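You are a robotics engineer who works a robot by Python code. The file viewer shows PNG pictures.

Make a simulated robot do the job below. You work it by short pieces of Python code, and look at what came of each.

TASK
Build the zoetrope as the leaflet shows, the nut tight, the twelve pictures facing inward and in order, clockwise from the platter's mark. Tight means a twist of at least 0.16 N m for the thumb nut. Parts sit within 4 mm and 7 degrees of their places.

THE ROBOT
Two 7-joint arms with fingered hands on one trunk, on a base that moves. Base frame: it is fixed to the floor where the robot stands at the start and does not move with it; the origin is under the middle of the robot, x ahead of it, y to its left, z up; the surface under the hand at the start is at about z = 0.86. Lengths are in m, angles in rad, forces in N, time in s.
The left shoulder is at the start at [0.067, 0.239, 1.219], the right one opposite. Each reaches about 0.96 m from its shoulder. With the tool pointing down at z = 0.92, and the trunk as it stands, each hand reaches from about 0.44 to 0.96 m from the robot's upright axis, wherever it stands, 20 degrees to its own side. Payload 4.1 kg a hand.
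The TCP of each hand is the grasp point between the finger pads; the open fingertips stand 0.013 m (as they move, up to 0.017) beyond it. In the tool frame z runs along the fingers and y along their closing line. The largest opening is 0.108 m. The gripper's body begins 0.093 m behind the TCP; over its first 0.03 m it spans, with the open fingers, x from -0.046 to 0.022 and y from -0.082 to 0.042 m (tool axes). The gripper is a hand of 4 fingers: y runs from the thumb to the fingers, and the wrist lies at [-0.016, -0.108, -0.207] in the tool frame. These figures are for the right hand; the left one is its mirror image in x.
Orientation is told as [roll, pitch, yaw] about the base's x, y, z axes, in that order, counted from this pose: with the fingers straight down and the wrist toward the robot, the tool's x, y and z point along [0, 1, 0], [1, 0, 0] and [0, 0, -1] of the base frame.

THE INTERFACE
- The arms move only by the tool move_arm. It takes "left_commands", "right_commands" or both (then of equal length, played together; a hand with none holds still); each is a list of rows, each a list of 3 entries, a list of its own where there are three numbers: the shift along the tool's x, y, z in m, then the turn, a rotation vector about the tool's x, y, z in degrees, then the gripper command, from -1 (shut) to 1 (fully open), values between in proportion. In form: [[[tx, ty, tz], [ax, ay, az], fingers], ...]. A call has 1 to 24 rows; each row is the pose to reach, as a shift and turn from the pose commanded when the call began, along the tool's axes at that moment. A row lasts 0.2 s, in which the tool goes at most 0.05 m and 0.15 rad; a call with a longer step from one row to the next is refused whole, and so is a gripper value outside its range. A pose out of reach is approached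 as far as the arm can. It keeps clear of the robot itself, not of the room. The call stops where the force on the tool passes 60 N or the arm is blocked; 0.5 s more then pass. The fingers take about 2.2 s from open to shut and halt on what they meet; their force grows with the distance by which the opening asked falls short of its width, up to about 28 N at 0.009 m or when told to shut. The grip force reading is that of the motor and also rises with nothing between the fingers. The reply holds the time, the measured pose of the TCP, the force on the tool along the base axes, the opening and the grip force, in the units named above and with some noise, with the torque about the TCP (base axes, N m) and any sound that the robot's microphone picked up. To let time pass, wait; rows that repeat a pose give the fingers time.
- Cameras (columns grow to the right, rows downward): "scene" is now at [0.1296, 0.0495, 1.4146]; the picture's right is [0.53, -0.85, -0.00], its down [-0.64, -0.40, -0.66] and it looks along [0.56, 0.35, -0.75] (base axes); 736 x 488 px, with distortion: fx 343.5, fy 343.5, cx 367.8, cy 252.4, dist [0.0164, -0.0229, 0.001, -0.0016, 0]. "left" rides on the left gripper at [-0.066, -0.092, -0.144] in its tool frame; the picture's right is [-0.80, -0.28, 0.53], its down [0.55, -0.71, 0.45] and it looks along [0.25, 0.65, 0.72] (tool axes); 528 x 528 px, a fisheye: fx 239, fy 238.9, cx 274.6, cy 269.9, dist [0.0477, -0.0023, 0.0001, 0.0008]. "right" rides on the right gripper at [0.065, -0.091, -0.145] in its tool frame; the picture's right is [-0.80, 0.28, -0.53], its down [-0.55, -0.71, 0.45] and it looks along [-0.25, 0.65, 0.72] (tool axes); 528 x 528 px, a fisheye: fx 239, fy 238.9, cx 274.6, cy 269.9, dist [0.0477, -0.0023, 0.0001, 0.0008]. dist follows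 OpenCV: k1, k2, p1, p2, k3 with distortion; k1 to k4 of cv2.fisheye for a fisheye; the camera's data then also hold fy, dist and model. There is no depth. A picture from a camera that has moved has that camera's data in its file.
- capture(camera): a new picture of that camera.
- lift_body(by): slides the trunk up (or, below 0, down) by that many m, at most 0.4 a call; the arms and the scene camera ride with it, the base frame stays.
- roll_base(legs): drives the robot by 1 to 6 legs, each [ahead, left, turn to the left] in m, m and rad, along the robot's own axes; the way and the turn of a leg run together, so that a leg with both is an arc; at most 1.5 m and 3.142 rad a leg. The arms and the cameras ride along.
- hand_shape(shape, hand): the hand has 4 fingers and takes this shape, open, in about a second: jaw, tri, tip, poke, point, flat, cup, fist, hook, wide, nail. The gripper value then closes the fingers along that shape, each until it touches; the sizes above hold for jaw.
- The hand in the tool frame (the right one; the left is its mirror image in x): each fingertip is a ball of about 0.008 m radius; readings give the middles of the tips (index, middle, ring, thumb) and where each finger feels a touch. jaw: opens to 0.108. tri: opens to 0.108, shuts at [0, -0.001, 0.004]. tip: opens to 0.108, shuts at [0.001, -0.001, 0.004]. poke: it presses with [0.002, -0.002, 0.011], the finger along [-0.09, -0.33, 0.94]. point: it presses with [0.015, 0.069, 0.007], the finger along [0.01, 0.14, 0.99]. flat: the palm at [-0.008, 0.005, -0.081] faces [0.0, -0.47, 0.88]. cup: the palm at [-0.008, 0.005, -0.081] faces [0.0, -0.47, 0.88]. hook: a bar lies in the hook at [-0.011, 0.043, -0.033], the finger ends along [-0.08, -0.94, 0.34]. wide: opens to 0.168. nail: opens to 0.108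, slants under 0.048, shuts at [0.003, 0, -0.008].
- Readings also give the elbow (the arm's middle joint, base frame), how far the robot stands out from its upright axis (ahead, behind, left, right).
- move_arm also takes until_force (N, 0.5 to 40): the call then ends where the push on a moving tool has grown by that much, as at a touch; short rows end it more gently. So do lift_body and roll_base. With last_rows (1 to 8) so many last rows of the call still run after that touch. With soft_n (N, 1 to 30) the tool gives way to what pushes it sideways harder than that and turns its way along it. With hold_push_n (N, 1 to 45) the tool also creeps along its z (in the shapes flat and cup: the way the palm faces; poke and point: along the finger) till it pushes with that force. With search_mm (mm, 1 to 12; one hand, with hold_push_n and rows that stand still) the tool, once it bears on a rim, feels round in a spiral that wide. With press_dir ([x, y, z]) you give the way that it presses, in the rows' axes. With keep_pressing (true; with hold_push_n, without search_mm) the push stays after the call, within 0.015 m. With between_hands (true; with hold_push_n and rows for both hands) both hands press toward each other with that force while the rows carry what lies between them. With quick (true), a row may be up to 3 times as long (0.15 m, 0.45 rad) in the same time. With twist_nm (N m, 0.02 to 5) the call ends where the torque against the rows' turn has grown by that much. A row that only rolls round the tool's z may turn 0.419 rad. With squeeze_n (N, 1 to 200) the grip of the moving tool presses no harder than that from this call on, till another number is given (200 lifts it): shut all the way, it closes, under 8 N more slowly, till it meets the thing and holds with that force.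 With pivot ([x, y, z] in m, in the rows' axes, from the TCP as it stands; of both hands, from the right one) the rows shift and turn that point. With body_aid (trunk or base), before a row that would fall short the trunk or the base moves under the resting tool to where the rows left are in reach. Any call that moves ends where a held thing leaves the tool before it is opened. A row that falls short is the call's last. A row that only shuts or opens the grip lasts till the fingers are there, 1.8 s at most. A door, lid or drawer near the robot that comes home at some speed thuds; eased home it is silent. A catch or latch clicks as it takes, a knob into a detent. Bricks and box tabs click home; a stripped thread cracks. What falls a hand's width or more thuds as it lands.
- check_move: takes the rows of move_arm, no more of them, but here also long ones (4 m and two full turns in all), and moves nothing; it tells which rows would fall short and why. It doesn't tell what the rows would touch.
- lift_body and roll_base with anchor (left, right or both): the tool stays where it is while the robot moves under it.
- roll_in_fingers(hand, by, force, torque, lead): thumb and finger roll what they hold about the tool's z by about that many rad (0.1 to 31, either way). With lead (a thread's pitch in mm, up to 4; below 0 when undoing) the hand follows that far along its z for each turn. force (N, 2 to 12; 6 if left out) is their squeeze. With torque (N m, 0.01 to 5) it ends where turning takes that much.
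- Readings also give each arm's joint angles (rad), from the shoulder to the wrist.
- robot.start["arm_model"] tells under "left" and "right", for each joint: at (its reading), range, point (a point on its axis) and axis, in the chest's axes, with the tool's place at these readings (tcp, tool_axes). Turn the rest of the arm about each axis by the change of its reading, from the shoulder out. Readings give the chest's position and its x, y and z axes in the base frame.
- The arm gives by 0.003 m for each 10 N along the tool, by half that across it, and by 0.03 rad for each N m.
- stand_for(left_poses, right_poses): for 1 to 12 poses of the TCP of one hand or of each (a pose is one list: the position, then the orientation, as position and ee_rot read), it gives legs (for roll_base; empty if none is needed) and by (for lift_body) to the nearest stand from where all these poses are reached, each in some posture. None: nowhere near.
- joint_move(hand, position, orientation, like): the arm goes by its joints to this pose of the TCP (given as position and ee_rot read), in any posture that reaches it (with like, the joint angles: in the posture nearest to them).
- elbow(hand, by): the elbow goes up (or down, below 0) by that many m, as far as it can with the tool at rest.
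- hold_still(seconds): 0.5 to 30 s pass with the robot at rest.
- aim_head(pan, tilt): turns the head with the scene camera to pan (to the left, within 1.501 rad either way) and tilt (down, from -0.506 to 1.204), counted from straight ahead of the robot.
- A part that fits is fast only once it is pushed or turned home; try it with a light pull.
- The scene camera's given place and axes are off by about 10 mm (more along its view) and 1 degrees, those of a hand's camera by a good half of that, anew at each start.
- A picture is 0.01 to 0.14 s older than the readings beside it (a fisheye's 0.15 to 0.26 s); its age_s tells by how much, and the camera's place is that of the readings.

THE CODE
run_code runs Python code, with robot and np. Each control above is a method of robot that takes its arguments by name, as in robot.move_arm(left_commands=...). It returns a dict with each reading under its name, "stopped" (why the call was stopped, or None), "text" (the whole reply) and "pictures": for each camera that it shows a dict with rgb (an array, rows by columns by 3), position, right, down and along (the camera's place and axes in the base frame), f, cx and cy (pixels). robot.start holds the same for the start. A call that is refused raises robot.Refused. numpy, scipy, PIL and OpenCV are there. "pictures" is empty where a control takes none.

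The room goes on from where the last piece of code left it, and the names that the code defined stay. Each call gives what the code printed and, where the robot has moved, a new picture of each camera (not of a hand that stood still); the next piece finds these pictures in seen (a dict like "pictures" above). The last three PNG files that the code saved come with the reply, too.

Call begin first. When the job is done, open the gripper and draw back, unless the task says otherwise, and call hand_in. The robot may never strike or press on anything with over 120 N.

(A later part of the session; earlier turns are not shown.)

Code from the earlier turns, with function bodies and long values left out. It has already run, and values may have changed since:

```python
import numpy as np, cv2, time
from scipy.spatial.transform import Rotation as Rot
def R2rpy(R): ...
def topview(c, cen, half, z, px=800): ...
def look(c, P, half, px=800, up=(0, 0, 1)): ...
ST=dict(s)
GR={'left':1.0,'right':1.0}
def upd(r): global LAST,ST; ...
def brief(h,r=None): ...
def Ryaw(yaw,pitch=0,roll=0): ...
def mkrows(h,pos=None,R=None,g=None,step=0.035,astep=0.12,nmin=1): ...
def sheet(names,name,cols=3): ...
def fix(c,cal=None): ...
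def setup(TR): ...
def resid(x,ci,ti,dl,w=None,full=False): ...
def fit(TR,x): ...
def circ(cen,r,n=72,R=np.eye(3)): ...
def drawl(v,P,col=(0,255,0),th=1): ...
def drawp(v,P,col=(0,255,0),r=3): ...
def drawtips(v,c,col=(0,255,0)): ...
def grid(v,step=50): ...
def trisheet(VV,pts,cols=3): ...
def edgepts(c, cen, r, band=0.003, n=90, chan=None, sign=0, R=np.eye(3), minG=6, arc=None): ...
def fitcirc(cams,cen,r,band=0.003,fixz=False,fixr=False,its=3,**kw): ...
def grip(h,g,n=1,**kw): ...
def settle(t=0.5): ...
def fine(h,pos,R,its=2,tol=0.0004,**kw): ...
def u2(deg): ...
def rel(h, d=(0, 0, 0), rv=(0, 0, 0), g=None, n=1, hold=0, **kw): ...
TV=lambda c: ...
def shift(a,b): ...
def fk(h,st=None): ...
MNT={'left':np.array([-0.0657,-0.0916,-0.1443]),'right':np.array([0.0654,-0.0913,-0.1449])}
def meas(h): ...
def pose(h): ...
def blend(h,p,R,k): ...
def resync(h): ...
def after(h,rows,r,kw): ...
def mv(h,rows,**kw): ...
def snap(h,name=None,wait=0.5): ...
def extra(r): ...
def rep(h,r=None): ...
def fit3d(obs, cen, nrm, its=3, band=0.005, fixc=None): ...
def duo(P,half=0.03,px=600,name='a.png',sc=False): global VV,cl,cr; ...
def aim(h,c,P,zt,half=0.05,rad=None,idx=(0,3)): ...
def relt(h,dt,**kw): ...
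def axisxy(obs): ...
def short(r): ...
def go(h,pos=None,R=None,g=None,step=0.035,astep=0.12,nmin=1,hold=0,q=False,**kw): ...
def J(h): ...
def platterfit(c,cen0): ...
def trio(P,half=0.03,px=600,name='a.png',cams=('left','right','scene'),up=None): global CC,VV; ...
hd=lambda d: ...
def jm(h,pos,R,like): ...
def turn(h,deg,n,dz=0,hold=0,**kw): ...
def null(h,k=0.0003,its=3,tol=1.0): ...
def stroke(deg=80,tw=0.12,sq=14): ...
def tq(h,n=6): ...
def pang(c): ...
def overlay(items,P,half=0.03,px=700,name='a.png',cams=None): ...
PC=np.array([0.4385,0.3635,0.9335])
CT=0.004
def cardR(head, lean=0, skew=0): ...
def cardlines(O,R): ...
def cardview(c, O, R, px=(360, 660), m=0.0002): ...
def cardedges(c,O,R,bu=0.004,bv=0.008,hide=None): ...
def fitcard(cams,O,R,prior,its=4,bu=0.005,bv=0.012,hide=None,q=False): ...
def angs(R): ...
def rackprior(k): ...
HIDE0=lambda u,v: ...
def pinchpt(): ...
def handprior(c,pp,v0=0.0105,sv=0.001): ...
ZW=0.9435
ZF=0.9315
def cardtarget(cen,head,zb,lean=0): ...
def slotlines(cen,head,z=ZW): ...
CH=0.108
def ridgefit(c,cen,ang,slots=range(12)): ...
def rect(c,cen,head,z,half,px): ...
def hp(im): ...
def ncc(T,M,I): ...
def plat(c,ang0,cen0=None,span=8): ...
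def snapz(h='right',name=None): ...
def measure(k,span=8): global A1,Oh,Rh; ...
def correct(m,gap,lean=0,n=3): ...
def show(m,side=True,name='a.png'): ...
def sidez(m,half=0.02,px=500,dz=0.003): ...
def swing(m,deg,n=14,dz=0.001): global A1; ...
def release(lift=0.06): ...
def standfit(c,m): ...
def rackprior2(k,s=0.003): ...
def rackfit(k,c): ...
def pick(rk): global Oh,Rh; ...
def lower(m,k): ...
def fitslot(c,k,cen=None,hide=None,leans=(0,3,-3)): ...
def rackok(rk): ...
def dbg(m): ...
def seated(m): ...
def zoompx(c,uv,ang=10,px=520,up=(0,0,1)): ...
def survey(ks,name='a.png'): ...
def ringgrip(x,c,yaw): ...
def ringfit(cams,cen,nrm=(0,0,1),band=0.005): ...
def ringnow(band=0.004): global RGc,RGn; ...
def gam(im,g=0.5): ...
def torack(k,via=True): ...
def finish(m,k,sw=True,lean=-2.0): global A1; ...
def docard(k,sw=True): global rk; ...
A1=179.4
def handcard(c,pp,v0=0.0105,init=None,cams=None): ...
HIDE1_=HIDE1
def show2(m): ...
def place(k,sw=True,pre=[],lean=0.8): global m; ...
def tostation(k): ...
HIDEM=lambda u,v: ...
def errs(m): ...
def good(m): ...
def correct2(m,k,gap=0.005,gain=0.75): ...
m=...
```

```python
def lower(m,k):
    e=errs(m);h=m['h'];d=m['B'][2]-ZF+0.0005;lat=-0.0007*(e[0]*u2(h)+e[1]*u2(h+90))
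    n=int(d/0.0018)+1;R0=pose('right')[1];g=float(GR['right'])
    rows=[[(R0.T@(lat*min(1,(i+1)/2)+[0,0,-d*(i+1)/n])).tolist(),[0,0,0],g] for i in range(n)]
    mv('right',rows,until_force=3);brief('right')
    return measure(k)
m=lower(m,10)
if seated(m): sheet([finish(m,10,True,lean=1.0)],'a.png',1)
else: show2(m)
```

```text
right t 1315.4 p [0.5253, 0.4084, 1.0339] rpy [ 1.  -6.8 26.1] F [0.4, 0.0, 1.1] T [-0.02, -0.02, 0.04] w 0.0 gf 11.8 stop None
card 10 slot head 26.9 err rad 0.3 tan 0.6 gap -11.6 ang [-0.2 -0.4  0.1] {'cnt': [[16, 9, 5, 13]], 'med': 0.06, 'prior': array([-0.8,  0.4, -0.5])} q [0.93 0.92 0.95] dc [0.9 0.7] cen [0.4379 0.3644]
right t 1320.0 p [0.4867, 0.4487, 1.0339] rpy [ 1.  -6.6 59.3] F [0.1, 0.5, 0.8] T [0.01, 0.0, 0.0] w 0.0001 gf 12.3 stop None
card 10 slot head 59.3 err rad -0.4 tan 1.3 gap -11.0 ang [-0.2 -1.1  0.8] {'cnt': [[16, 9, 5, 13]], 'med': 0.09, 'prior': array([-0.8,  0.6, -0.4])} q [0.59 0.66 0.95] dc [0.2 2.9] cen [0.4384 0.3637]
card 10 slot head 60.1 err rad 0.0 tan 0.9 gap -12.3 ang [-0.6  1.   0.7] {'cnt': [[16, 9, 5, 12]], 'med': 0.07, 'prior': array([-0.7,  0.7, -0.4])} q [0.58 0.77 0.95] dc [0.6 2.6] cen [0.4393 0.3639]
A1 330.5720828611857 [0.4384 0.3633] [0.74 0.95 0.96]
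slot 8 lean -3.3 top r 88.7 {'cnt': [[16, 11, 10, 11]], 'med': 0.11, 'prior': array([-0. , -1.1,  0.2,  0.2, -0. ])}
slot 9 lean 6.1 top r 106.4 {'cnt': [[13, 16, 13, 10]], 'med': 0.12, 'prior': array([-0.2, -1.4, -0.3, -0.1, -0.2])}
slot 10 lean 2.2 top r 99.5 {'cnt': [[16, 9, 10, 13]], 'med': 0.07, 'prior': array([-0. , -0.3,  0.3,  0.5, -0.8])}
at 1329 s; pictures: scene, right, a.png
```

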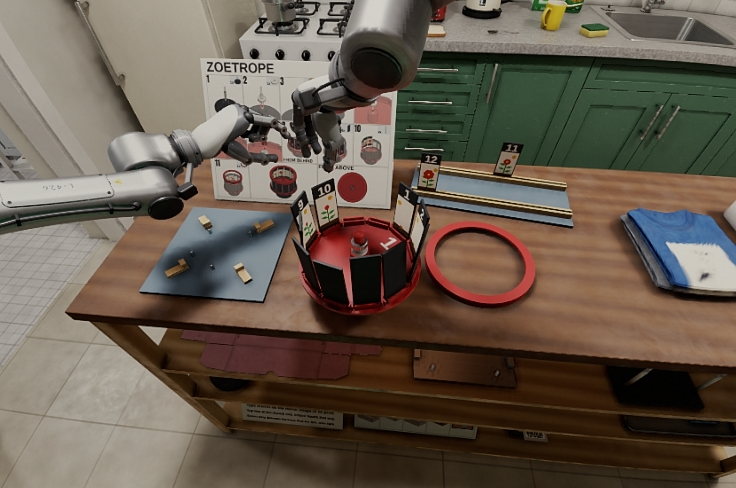

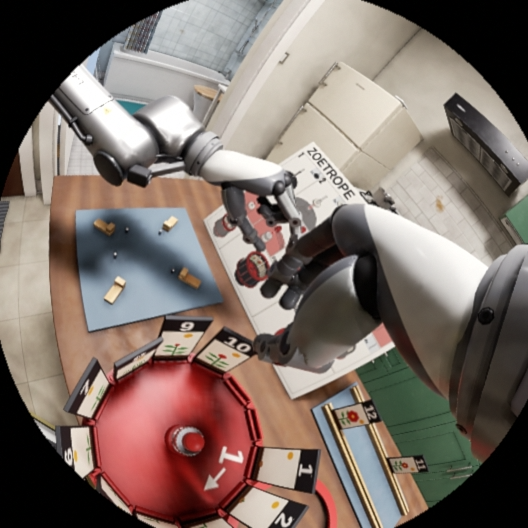

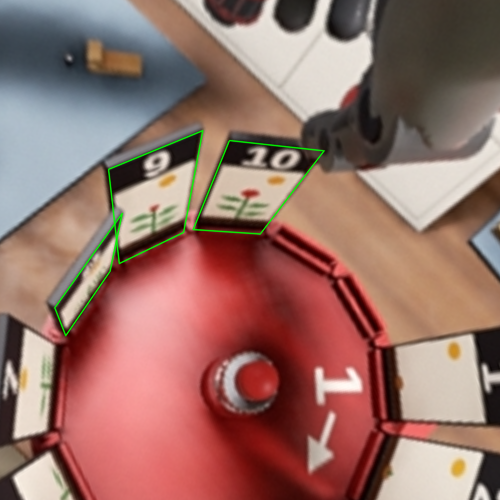

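```python
print(docard(11))
```

```text
rack 11 dO n,t,z [-4.9  0.6  0.5] ang [ 8.6 -4.3  0. ] {'cnt': [[16, 7, 11, 14]], 'med': 0.13, 'prior': array([-0.2,  0.5,  0.3,  1.7])}
right t 1340.8 p [0.8636, 0.1656, 0.9663] rpy [ 0.2 -4.   8.4] F [-0.8, 0.8, -0.7] T [0.01, -0.05, -0.01] w 0.0012 gf 11.8 stop None
right t 1342.3 p [0.8629, 0.1656, 0.9974] rpy [ 0.2 -4.   8.4] F [-0.1, 0.3, -0.3] T [-0.01, 0.01, 0.02] w 0.0 gf 11.2 stop None
in hand [-0.001  -0.0027 -0.0078] [ 1.6  1.3 -0.1] {'cnt': [[16, 9, 5, 12]], 'med': 0.07, 'prior': array([-1.4,  2.2, -2. ])} w 0.0 gf 12.6
card 11 slot head 30.3 err rad -0.5 tan -0.2 gap 7.2 ang [1.1 0.5 0.1] {'cnt': [[16, 9, 5, 14]], 'med': 0.07, 'prior': array([-1.2,  1.9, -1.9])} q [0.96 0.85 0.85] dc [ 0.1 -0.2] cen [0.4376 0.3648]
card 11 slot head 30.3 err rad -0.9 tan 1.0 gap 4.5 ang [0.1 0.2 0.3] {'cnt': [[16, 9, 5, 14]], 'med': 0.07, 'prior': array([-1.2,  2. , -2. ])} q [0.95 0.86 0.86] dc [-0.1  0.1] cen [0.4389 0.3643]
right t 1357.4 p [0.5211, 0.4152, 1.0389] rpy [ 0.2 -5.7 28.1] F [-0.5, 0.0, 1.0] T [0.02, 0.0, -0.02] w 0.0 gf 12.5 stop stopped in row 8 (right hand): the force on the tool changed by as much as was asked; the commanded pose now lies on the row's line, as far along as the tool got
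card 11 slot head 32.6 err rad 0.7 tan 2.7 gap -4.2 ang [ 0.3 -0.6 -2.8] {'cnt': [[16, 9, 5, 14]], 'med': 0.08, 'prior': array([-1.6,  2. , -1.9])} q [0.93 0.86 0.88] dc [0.3 1. ] cen [0.4399 0.3643]
NOT SEATED
False
at 1358 s; pictures: scene, right, a.png
```

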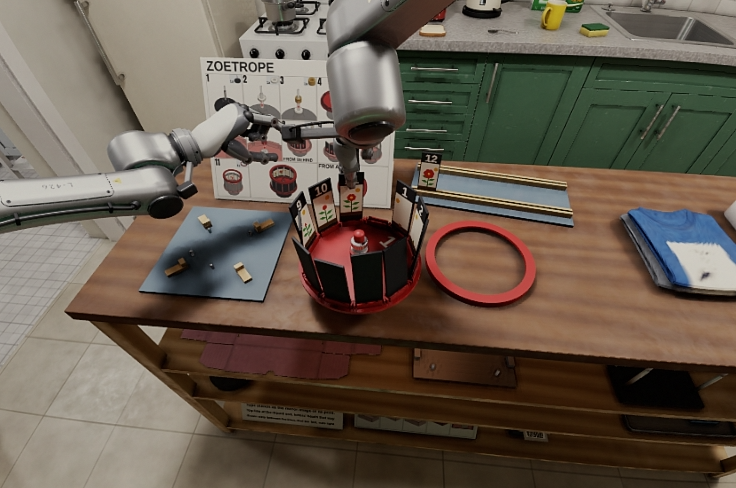

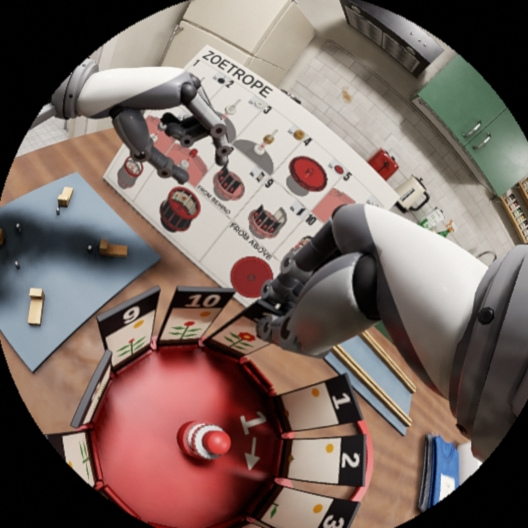

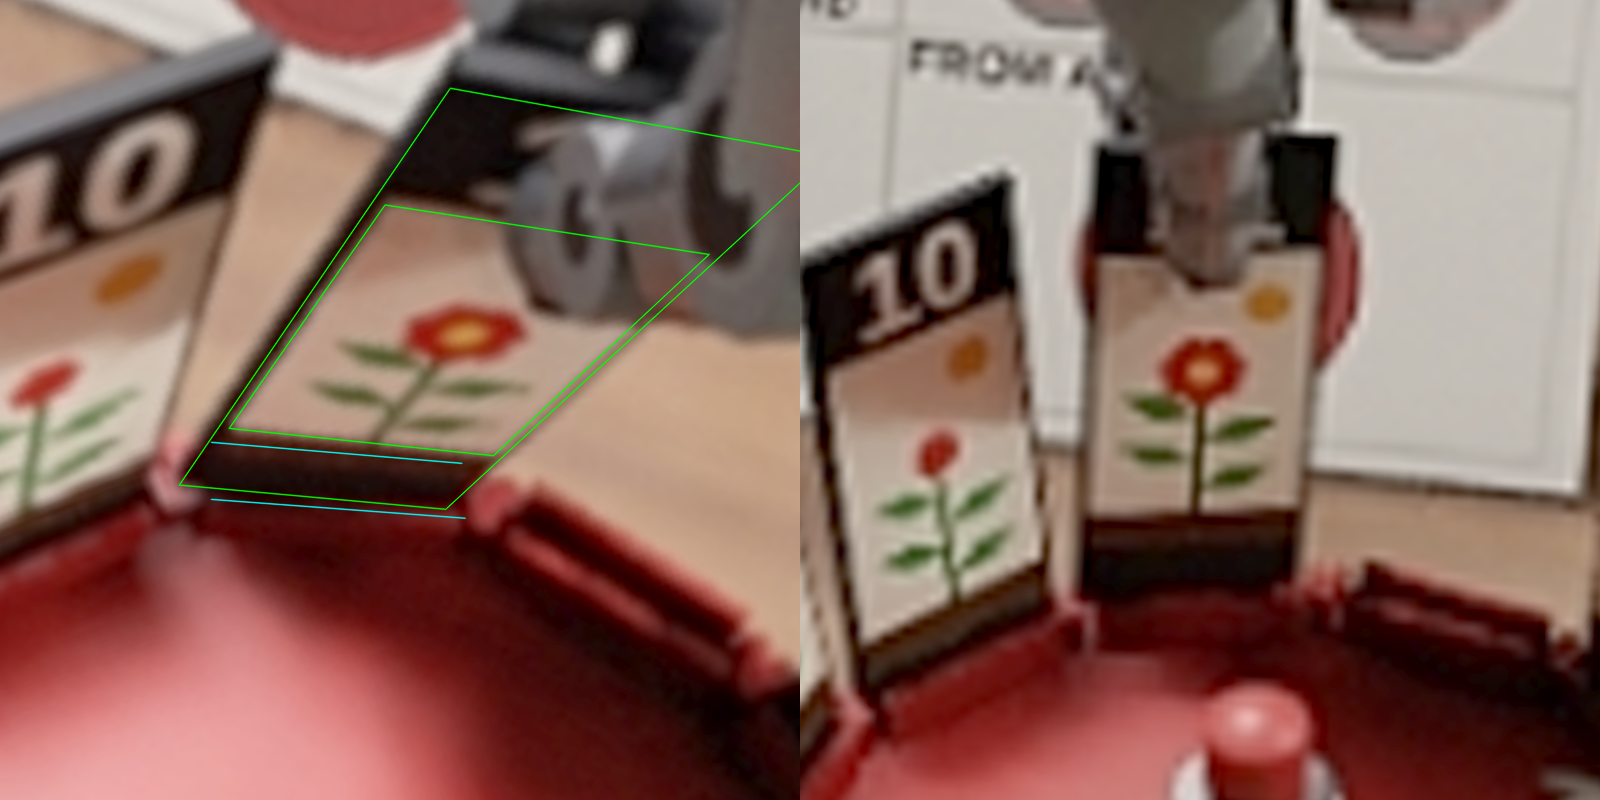

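```python
TT=0.4
def errs(m):
    e=m['e'];h=m['h'];a=angs(m['R'])-[h,0,0];a[0]=(a[0]+180)%360-180
    return np.array([e@u2(h)*1000+0.6,e@u2(h+90)*1000-TT,*a])
def correct2(m,k,gap=0.004,gain=0.75):
    e=errs(m);h=m['h'];dR=cardR(h)@m['R'].T
    if abs(e[2])<1.0 and abs(e[3])<1.2 and abs(e[4])<0.9: dR=np.eye(3)
    tp=m['c']['tp'];Bd=m['S']-0.0006*u2(h)+TT*0.001*u2(h+90)+[0,0,ZW+gap]
    Bd[:2]=m['B'][:2]+gain*(Bd[:2]-m['B'][:2])
    p0,R0=pose('right');d=Bd+dR@(tp-m['B'])-tp
    rv=np.degrees(R0.T@Rot.from_matrix(dR).as_rotvec());g=float(GR['right'])
    rows=[[(R0.T@(d*s+[0,0,z])).tolist(),(rv*s).tolist(),g] for s,z in[(0.5,0.008),(1,0.015),(1,0.015),(1,0.008),(1,0.003),(1,0)]]
    mv('right',rows)
    return measure(k)
def retry(k):
    global m
    rel('right',[0,0,0.012],n=5);m=measure(k)
    for i in range(6):
        if good(m): break
        m=correct2(m,k)
    if good(m): m=lower(m,k)
    return seated(m)
if retry(11): sheet([finish(m,11,True,lean=1.0)],'a.png',1)
else: show2(m)
```

```text
card 11 slot head 31.6 err rad 1.5 tan 1.2 gap 6.2 ang [ 0.9 -1.  -0.9] {'cnt': [[16, 9, 5, 14]], 'med': 0.06, 'prior': array([-1.3,  2.1, -2.3])} q [0.94 0.87 0.87] dc [0.1 0.3] cen [0.4385 0.3646]
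card 11 slot head 31.5 err rad -0.3 tan -0.8 gap 3.3 ang [ 0.9 -1.2 -0.8] {'cnt': [[16, 9, 5, 14]], 'med': 0.07, 'prior': array([-1.3,  2. , -2.3])} q [0.93 0.87 0.87] dc [0.  0.2] cen [0.439  0.3644]
card 11 slot head 31.5 err rad 0.1 tan 0.8 gap 4.8 ang [ 0.8 -0.8 -0.9] {'cnt': [[16, 9, 5, 14]], 'med': 0.06, 'prior': array([-1.3,  2.2, -2.4])} q [0.93 0.87 0.88] dc [0.3 0.3] cen [0.4378 0.3629]
right t 1367.0 p [0.5187, 0.4112, 1.0313] rpy [ 0.1 -5.7 28.1] F [-0.4, 0.7, 0.6] T [0.03, 0.03, 0.0] w 0.0 gf 11.6 stop None
card 11 slot head 31.8 err rad 1.5 tan -0.3 gap -12.9 ang [ 0.2 -2.8 -0.4] {'cnt': [[16, 9, 5, 14]], 'med': 0.06, 'prior': array([-1.5,  2.1, -2.5])} q [0.91 0.87 0.87] dc [0.4 0.7] cen [0.4381 0.365 ]
at 1371 s; pictures: scene, right, a.png
```

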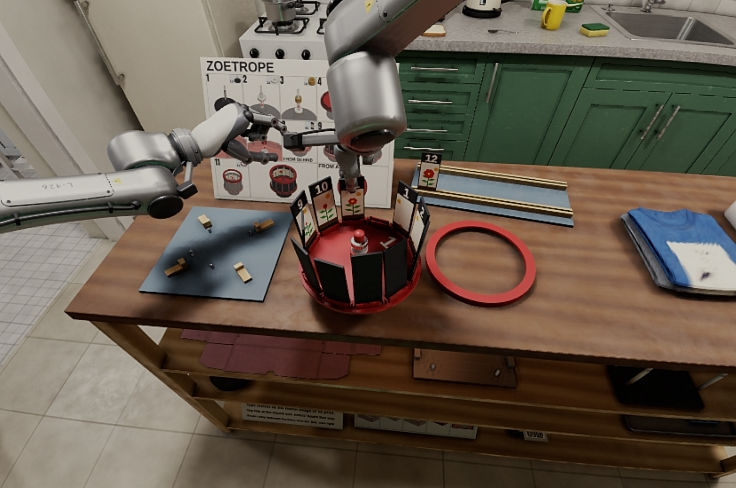

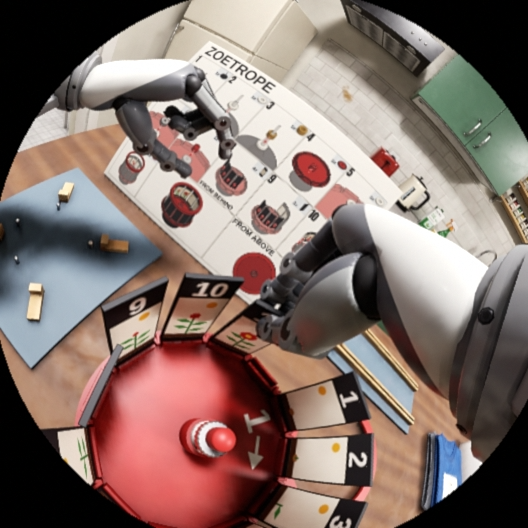

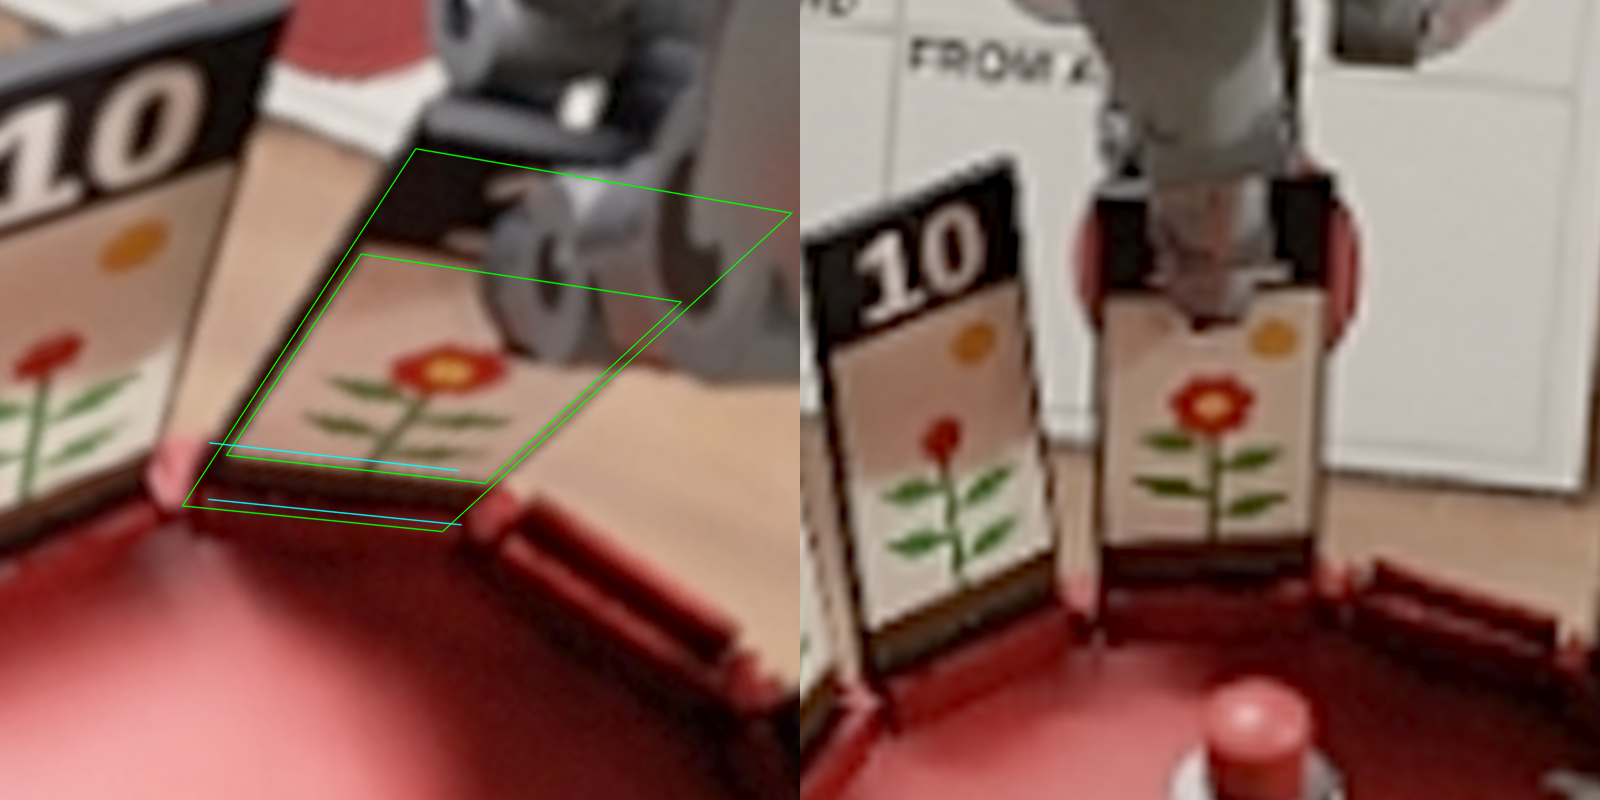

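```python
rel('right',0.0035*u2(m['h']),n=2);m=measure(11)
sheet([finish(m,11,True,lean=1.0)],'a.png',1)
```

```text
card 11 slot head 31.1 err rad 1.3 tan -0.6 gap -12.9 ang [ 0.5 -0.4  0.4] {'cnt': [[16, 9, 5, 14]], 'med': 0.06, 'prior': array([-1.5,  2.4, -2.4])} q [0.9  0.86 0.86] dc [0.2 0.4] cen [0.4378 0.363 ]
right t 1380.0 p [0.4873, 0.4476, 1.0317] rpy [ 0.4 -5.8 57. ] F [-0.8, -0.7, 0.9] T [-0.02, -0.01, -0.03] w 0.0 gf 11.6 stop None
card 11 slot head 59.7 err rad 0.6 tan 1.1 gap -11.5 ang [ 0.6 -0.8 -0.6] {'cnt': [[16, 9, 5, 14]], 'med': 0.08, 'prior': array([-1.6,  2.6, -2.2])} q [0.6  0.95 0.98] dc [0.3 1.8] cen [0.4391 0.3633]
card 11 slot head 59.8 err rad 0.7 tan 0.7 gap -12.4 ang [ 0.   1.2 -0.2] {'cnt': [[16, 9, 5, 14]], 'med': 0.07, 'prior': array([-1.5,  2.3, -1.9])} q [0.6  0.96 0.98] dc [0.6 1.7] cen [0.4383 0.3642]
A1 359.63176443392865 [0.4388 0.3637] [0.71 0.97 0.98]
slot 9 lean 6.1 top r 106.8 {'cnt': [[16, 16, 13, 12]], 'med': 0.13, 'prior': array([ 0.5, -0.5, -0.4,  0.2, -1.5])}
slot 10 lean 6.0 top r 106.9 {'cnt': [[16, 16, 11, 11]], 'med': 0.11, 'prior': array([ 0.4,  0.1,  0.2,  0.2, -1.4])}
slot 11 lean 2.5 top r 100.7 {'cnt': [[16, 9, 9, 13]], 'med': 0.06, 'prior': array([ 0.1,  0.8,  0.4,  0.5, -0.7])}
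at 1388 s; pictures: scene, right, a.png
```

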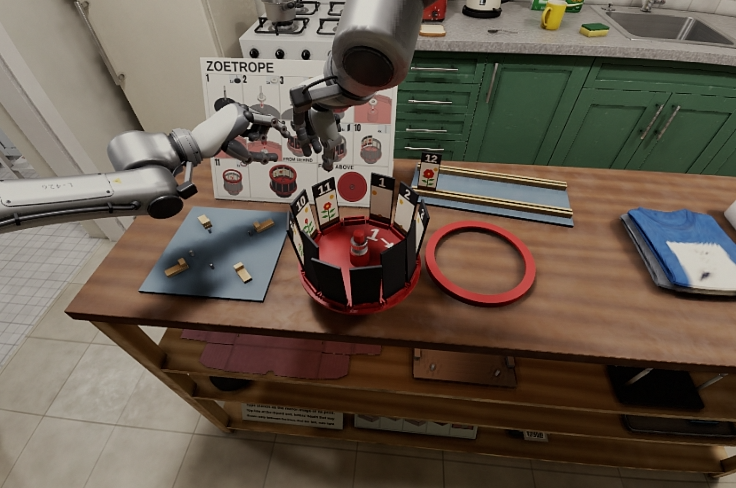

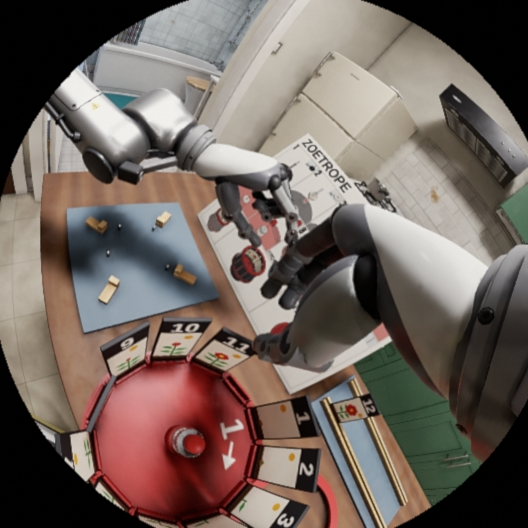

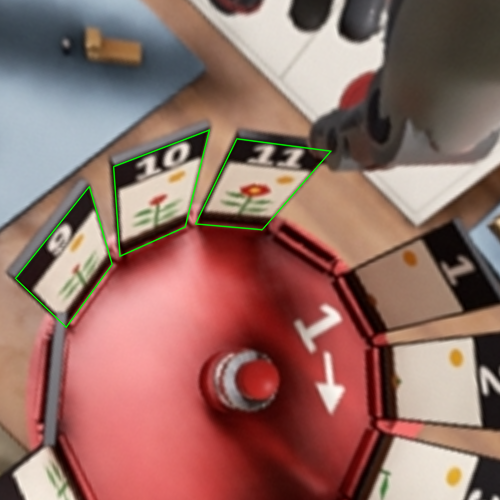

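```python
def seated(m):
    e=errs(m);return (m['B'][2]-ZW)<-0.0105 and abs(e[0])<2.5 and abs(e[1])<1.8
rk=torack(12)
if rackok(rk):
    im=pick(rk);print(place(12,False,[rk['v'],im],lean=-1.8))
else: sheet([rk['v']],'a.png',1)
```

```text
rack 12 dO n,t,z [ 8.8 -0.8  0.5] ang [8.5 3.6 0. ] {'cnt': [[16, 9, 10, 14]], 'med': 0.07, 'prior': array([-0.1,  0.2,  0. ,  1.7])}
right t 1399.5 p [0.7369, 0.3222, 0.9683] rpy [ 0.  -4.2  8.2] F [-0.5, -0.1, -0.1] T [0.02, -0.01, 0.02] w 0.0001 gf 11.9 stop None
right t 1401.0 p [0.736, 0.3228, 1.0003] rpy [ 0.  -4.2  8.2] F [0.3, 0.2, -0.1] T [0.0, -0.02, 0.02] w 0.0001 gf 11.8 stop None
in hand [ 0.0006 -0.0012 -0.0071] [0.8 1.2 0.3] {'cnt': [[16, 9, 4, 14]], 'med': 0.1, 'prior': array([ 0.1, -0.3, -0.4])} w 0.0001 gf 11.9
card 12 slot head 29.7 err rad -0.8 tan 2.8 gap 6.4 ang [ 1.  -0.5 -1. ] {'cnt': [[16, 9, 4, 14]], 'med': 0.09, 'prior': array([ 0.4,  0.1, -0.8])} q [0.94 0.9  0.91] dc [ 0.2 -0. ] cen [0.4388 0.364 ]
card 12 slot head 29.6 err rad 0.9 tan 0.0 gap 3.9 ang [-0.  -0.2 -0. ] {'cnt': [[16, 9, 4, 14]], 'med': 0.11, 'prior': array([ 0.4,  0.1, -0.9])} q [0.94 0.89 0.9 ] dc [ 0.3 -0.2] cen [0.4367 0.365 ]
card 12 slot head 29.7 err rad -0.1 tan 0.5 gap 4.7 ang [-0.1 -0.3  0. ] {'cnt': [[16, 9, 4, 14]], 'med': 0.09, 'prior': array([ 0.4,  0.2, -0.8])} q [0.94 0.9  0.9 ] dc [ 0.2 -0.2] cen [0.4384 0.3644]
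right t 1417.0 p [0.5203, 0.4099, 1.032] rpy [-0.9 -5.2 27.6] F [0.2, -0.2, 1.9] T [0.03, 0.0, 0.01] w 0.0001 gf 11.7 stop None
card 12 slot head 30.0 err rad 0.1 tan 0.8 gap -12.0 ang [-0.  -0.5 -0. ] {'cnt': [[16, 8, 4, 13]], 'med': 0.09, 'prior': array([ 0.5,  0.3, -1.1])} q [0.91 0.9  0.91] dc [0.6 0.6] cen [0.438  0.3649]
card 12 slot head 30.0 err rad 0.1 tan 0.6 gap -12.2 ang [ 0.1 -1.8 -0.1] {'cnt': [[16, 7, 4, 13]], 'med': 0.08, 'prior': array([ 0.5,  0.2, -0.9])} q [0.9  0.88 0.91] dc [0.7 0.3] cen [0.438 0.364]
A1 359.9935971532974 [0.4378 0.363 ] [0.96 0.92 0.94]
slot 10 lean 5.9 top r 106.1 {'cnt': [[16, 16, 10, 14]], 'med': 0.09, 'prior': array([ 0.2, -1.2,  0.1,  0.3, -1.2])}
slot 11 lean 5.7 top r 106.1 {'cnt': [[16, 16, 12, 13]], 'med': 0.09, 'prior': array([ 0.1, -0.4,  0.3,  0.2, -0.9])}
slot 12 lean 1.7 top r 99.4 {'cnt': [[16, 8, 11, 11]], 'med': 0.14, 'prior': array([-0.2,  1.1,  0.8, -0.2,  0.5])}
True
at 1425 s; pictures: scene, right, a.png
```

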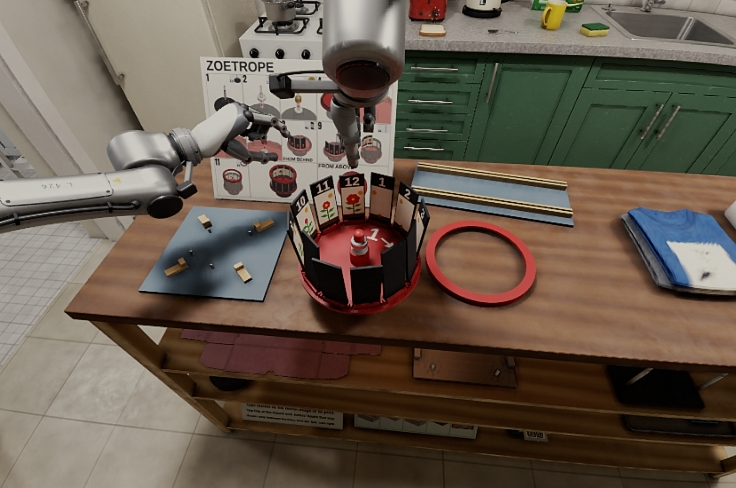

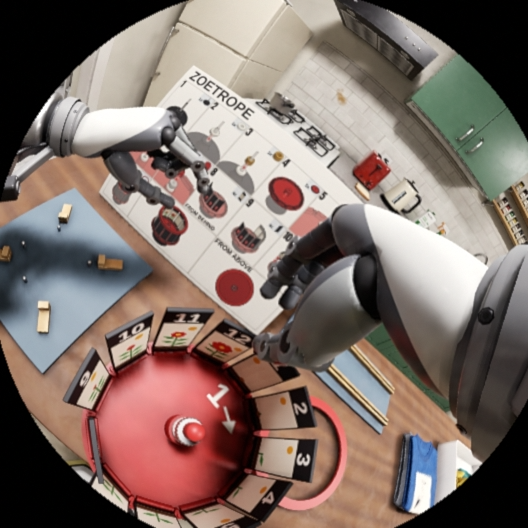

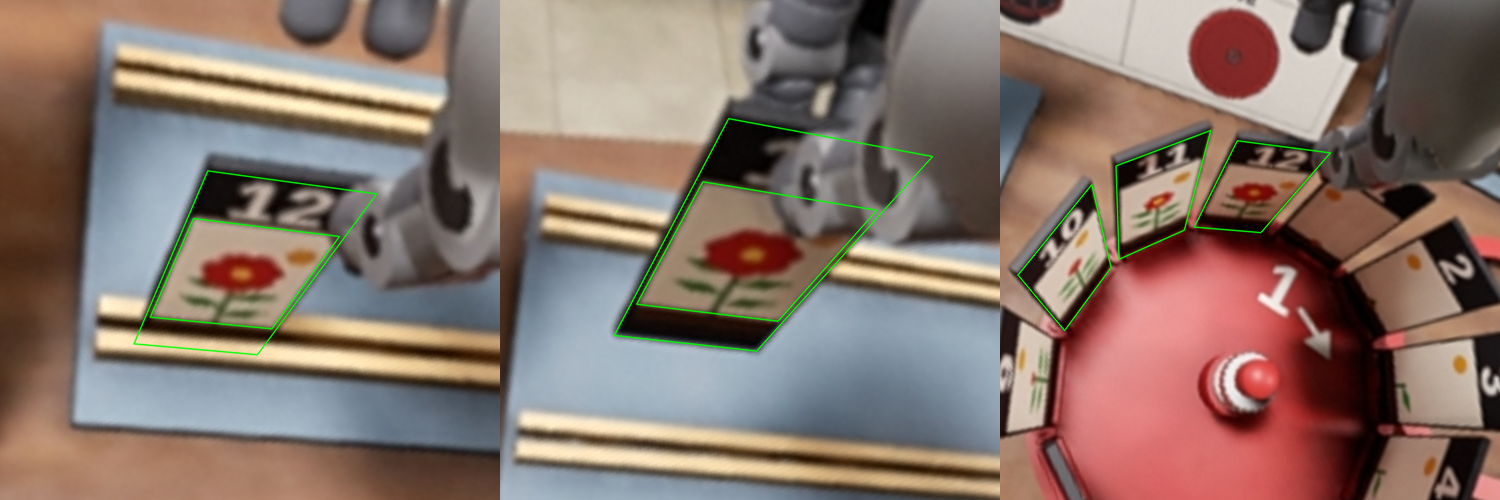

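```python
ZT=1.0395
def overhead(zc=1.27,yaw=30,pitch=3):
    R=Ryaw(yaw,pitch);p=np.array([PC[0],PC[1],zc])-R@MNT['right']
    p0=pose('right')[0]
    if p0[2]<1.08: go('right',[p0[0],p0[1],1.09],q=True)
    go('right',p,R,q=True)
def survey(ks=range(1,13),name='a.png',q=True):
    global A1
    c=snapz();pl=plat(c,A1,span=12);cen=0.5*(pl['cn']+pl['cm']);A1=0.5*(pl['am']+pl['an']);print('A1 %.1f'%A1,cen,pl['q'],'t',ST['time'])
    v=look(c,np.array([*cen,1.0]),0.15,900,up=u2(0));out={}
    import io,contextlib
    for j in ks:
        with contextlib.redirect_stdout(io.StringIO()) as f:
            try: O,R=fitslot(c,j,cen,hide=None,leans=(0,3,-3,6,-6))
            except Exception: continue
        drawl(v,cardlines(O,R)[0]);h=A1-30*(j-1)
        tr=((O+R@[0,0,CT/2])[:2]-cen)@u2(h)[:2]*1000;br=((O+R@[0,CH,CT/2])[:2]-cen)@u2(h)[:2]*1000
        out[j]=dict(O=O,R=R,tr=tr,br=br,lean=angs(R)[1],h=h)
        print(j,'h %.0f lean %.1f top %.1f bot %.1f'%(h%360,angs(R)[1],tr,br),f.getvalue().split('{')[1][7:42])
    tv=np.ascontiguousarray(gam(topview(c,cen,0.13,ZT,900),0.7))
    for r_,col in((0.0885,(0,255,255)),(0.1005,(0,255,0)),(0.1055,(255,255,0))): cv2.circle(tv,(int(449.5*16),int(449.5*16)),int(r_/0.13*449.5*16),col,1,cv2.LINE_AA,4)
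    sheet([v['rgb'],tv],name,2)
    return dict(c=c,cen=cen,k=out)
overhead();sv=survey()
```

```text
A1 359.7 [0.4378 0.364 ] [0.74 0.96 0.98] t 1426.7
1 h 360 lean 5.8 top 106.4 bot 95.4 [[15, 16, 14, 14]], 'med': 0.18, 'p
2 h 330 lean 5.8 top 106.2 bot 95.2 [[16, 16, 14, 14]], 'med': 0.18, 'p
3 h 300 lean 6.1 top 106.3 bot 94.8 [[16, 16, 14, 12]], 'med': 0.23, 'p
4 h 270 lean -5.5 top 85.2 bot 95.6 [[16, 16, 14, 14]], 'med': 0.19, 'p
5 h 240 lean -5.5 top 85.3 bot 95.8 [[16, 16, 14, 14]], 'med': 0.14, 'p
6 h 210 lean 5.8 top 106.2 bot 95.3 [[11, 2, 4, 11]], 'med': 0.07, 'pri
7 h 180 lean 1.6 top 99.9 bot 96.8 [[8, 13, 3, 14]], 'med': 0.09, 'pri
8 h 150 lean -5.8 top 85.0 bot 95.8 [[16, 16, 13, 14]], 'med': 0.16, 'p
9 h 120 lean 5.7 top 106.1 bot 95.3 [[16, 16, 12, 12]], 'med': 0.15, 'p
10 h 90 lean 5.6 top 106.0 bot 95.4 [[16, 16, 12, 12]], 'med': 0.12, 'p
11 h 60 lean 5.5 top 105.9 bot 95.5 [[16, 16, 14, 14]], 'med': 0.1, 'pr
12 h 30 lean 1.7 top 99.2 bot 95.9 [[16, 15, 13, 14]], 'med': 0.18, 'p
at 1427 s; pictures: scene, right, a.png
```

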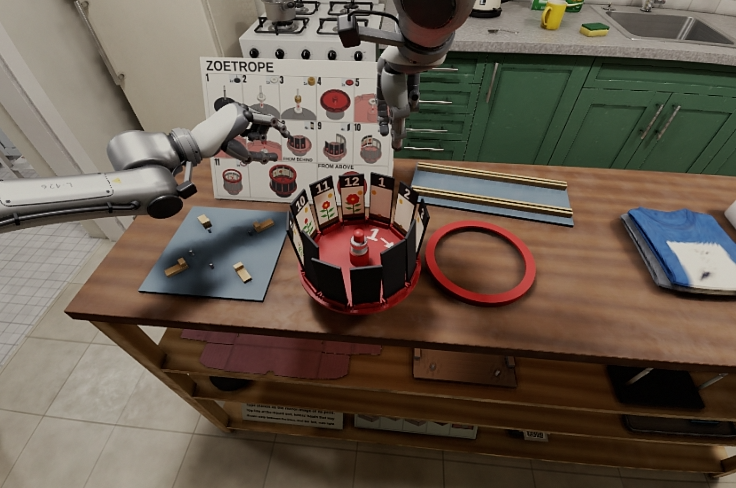

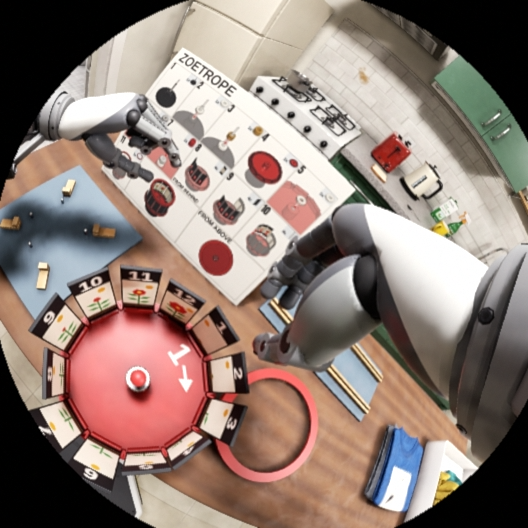

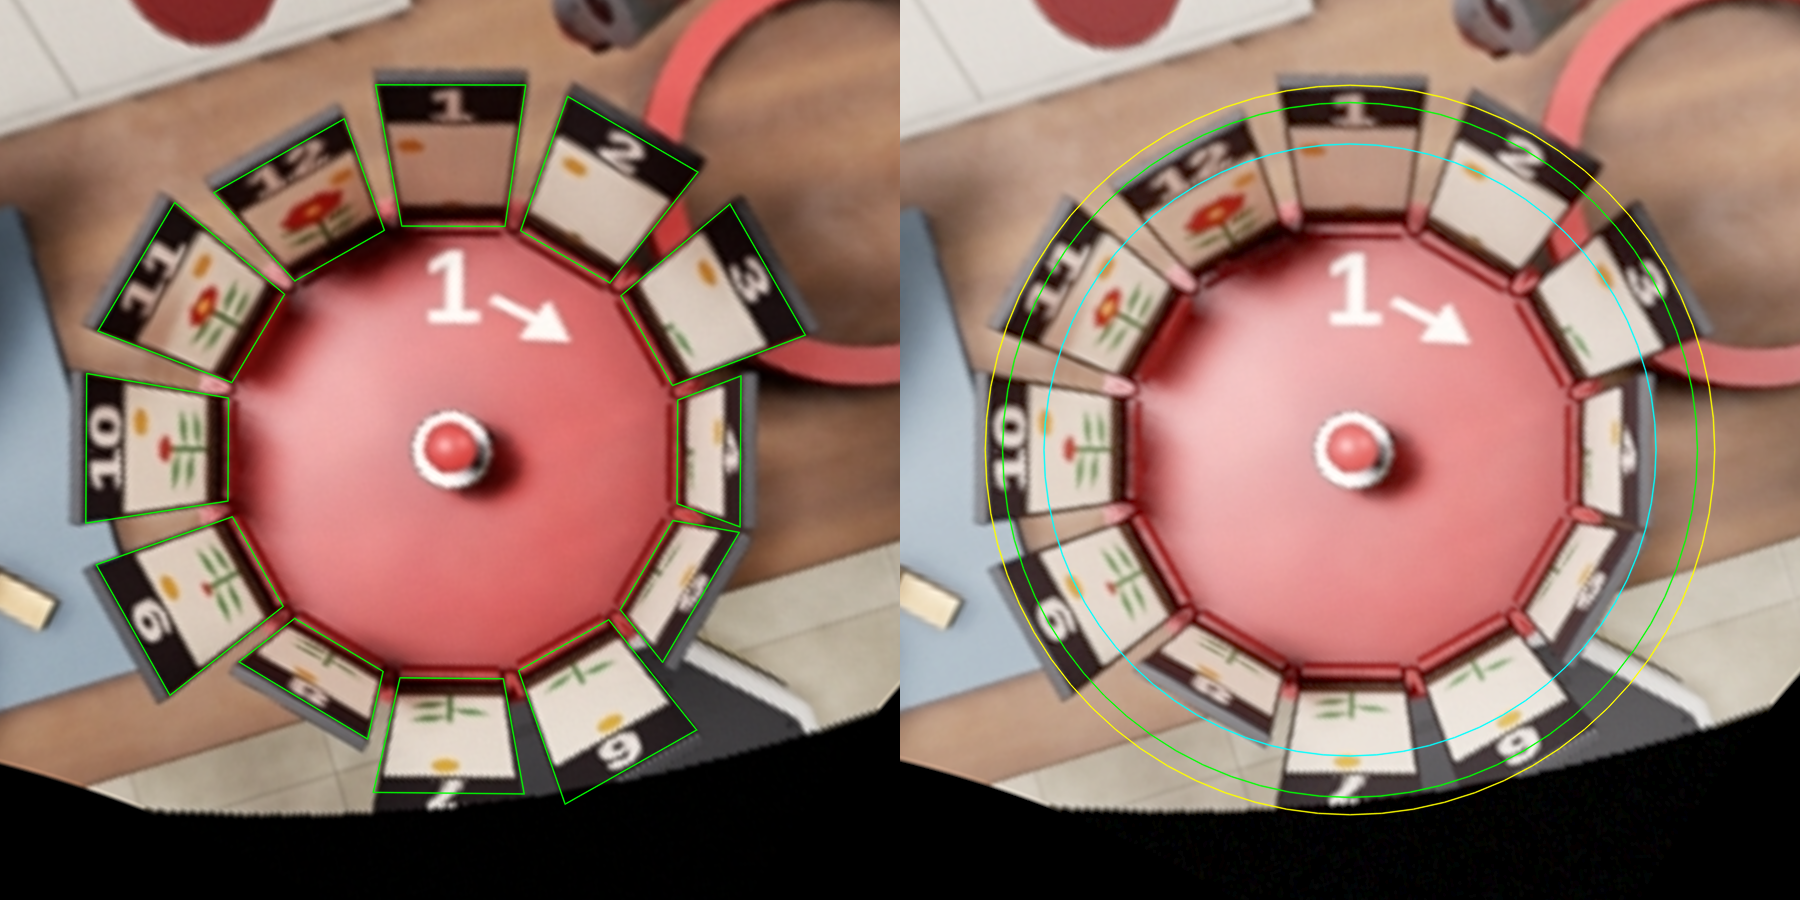

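```python
go('right',[0.56,0.40,1.13],Ryaw(30,0),q=True)
r=upd(robot.hand_shape(shape='poke',hand='right'));GR['right']=1.0;print(r['text'][-900:])
print(ST['right_fingertips'])
fa=np.array([-0.09,-0.33,0.94]);fa/=np.linalg.norm(fa)
def Rpoke(yaw): return Ryaw(yaw)@Rot.align_vectors([[0,0,1]],[fa])[0].as_matrix()
print(np.degrees(R2rpy(Rpoke(30))),Rpoke(30)@fa)
```

```text
, -0.0069, -0.0603], [0.0022, -0.0254, 0.0041]]
left_joint angles: [1.028, 1.248, -1.37, 1.733, 1.11, 0.367, 0.309]
left_elbow: [0.0597, 0.7611, 1.1911]
right_position: [0.5586, 0.4001, 1.1296]
right_ee_rot: [0.002, 0.005, 0.523]
right_contact_force: [-0.1, 0.4, -0.2]
right_torque: [-0.01, 0.0, 0.0]
right_gripper_width: 0.0
right_gripper_force: 0.0
right_shape: poke
right_fingertips: [[0.0022, 0.0037, 0.0044], [-0.01, -0.004, -0.0494], [-0.0266, -0.0071, -0.0572], [0.0055, -0.0021, -0.0419]]
right_joint angles: [2.176, 0.588, -1.997, 1.408, -1.361, 0.794, -2.108]
right_elbow: [0.3955, 0.0308, 1.463]
trunk travel left (down, up): [-0.72, 0.22]
robot x, y, heading: [-0.0602, 0.1392, 0.315]
stands out: [0.777, 0.289, 0.632, 0.323]
chest position: [-0.0567, 0.1443, 1.2133]
chest axes: [[0.9518, 0.3066, -0.0045], [-0.3066, 0.9518, -0.0017], [0.0038, 0.003, 1.0]]
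head pan, tilt: [0.099, 0.852]
[[0.0022, 0.0037, 0.0044], [-0.01, -0.004, -0.0494], [-0.0266, -0.0071, -0.0572], [0.0055, -0.0021, -0.0419]]
[  5.4691 -19.2628  29.0712] [ 0. -0. -1.]
at 1429 s; pictures: scene, right
```

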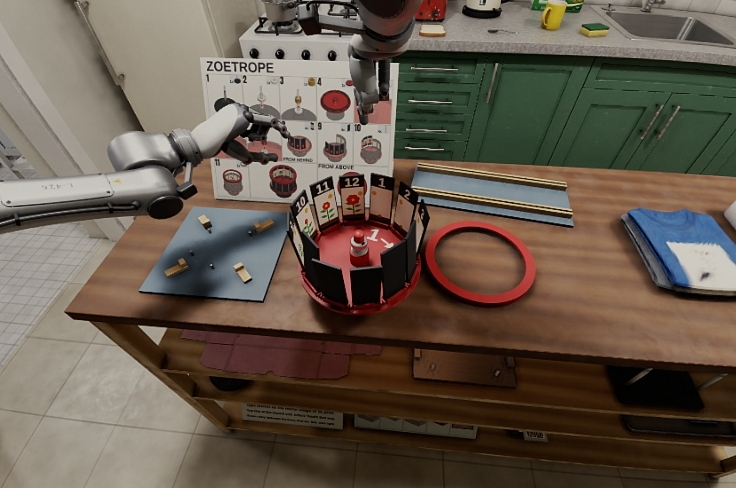

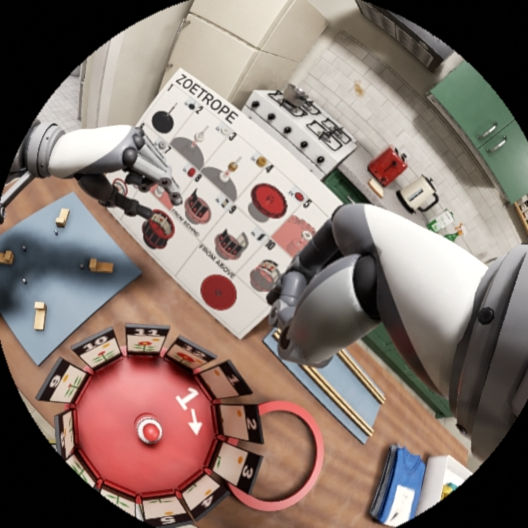

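```python
TIP=np.array([0.0022,0.0037,0.0044])
def tippose(h,r,z,yaw,cen=None):
    cen=PC if cen is None else cen;R=Rpoke(yaw);return np.array([cen[0],cen[1],z])+r*u2(h)-R@TIP,R
for yaw in(30,55):
  for h in range(0,360,60):
    p,R=tippose(h,0.125,1.035,yaw);rows=mkrows('right',p,R,None,0.1,0.3)
    r=robot.check_move(right_commands=rows);print(yaw,h,(r['text'] if isinstance(r,dict) else r).split('\n')[0][:150])
p,R=tippose(30,0.08,1.06,40);go('right',p,R)
p,R=tippose(30,0.08,1.045,40);go('right',p,R,step=0.008);J('right');print(ST['right_fingertips'])
cl=snap('left',wait=0.5);cs=snap('scene',wait=0);P=p+R@TIP
v=look(cl,P,0.05,700);v2=look(cs,P,0.06,700)
for w in(v,v2):
    a=w['along'];B=np.array([w['right'],w['down'],a]).T;drawl(w,circ(P,0.008,R=B))
sheet([v['rgb'],v2['rgb']],'a.png',2)
```

```text
30 0 every row is in reach
30 60 every row is in reach
30 120 every row is in reach
30 180 every row is in reach
30 240 right hand would fall short: row 3 (row 3: joint 4 at its end (1 is at the shoulder); short by 0.006 m and 0.017 rad; the last pose is in reach with t
30 300 every row is in reach
55 0 every row is in reach
55 60 every row is in reach
55 120 every row is in reach
55 180 every row is in reach
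55 240 every row is in reach
55 300 every row is in reach
right t 1430.4 p [0.5067, 0.399, 1.0622] rpy [  5.8 -19.3  38.8] F [0.5, 0.5, 0.5] T [0.01, 0.01, 0.0] w 0.0 gf 0.0 stop None
right t 1431.7 p [0.5061, 0.3984, 1.0484] rpy [  5.6 -19.3  38.8] F [-0.2, 0.2, -0.1] T [-0.01, 0.0, -0.01] w 0.0 gf 0.1 stop None
right q [2.124, 0.588, -1.972, 1.908, -2.442, 0.761, -1.082] elbow [0.4093, 0.0272, 1.4483]
[[0.0021, 0.0013, 0.0042], [-0.0101, -0.0038, -0.051], [-0.0261, -0.0061, -0.0604], [0.0066, -0.0039, -0.0434]]
at 1432 s; pictures: scene, right, a.png
```

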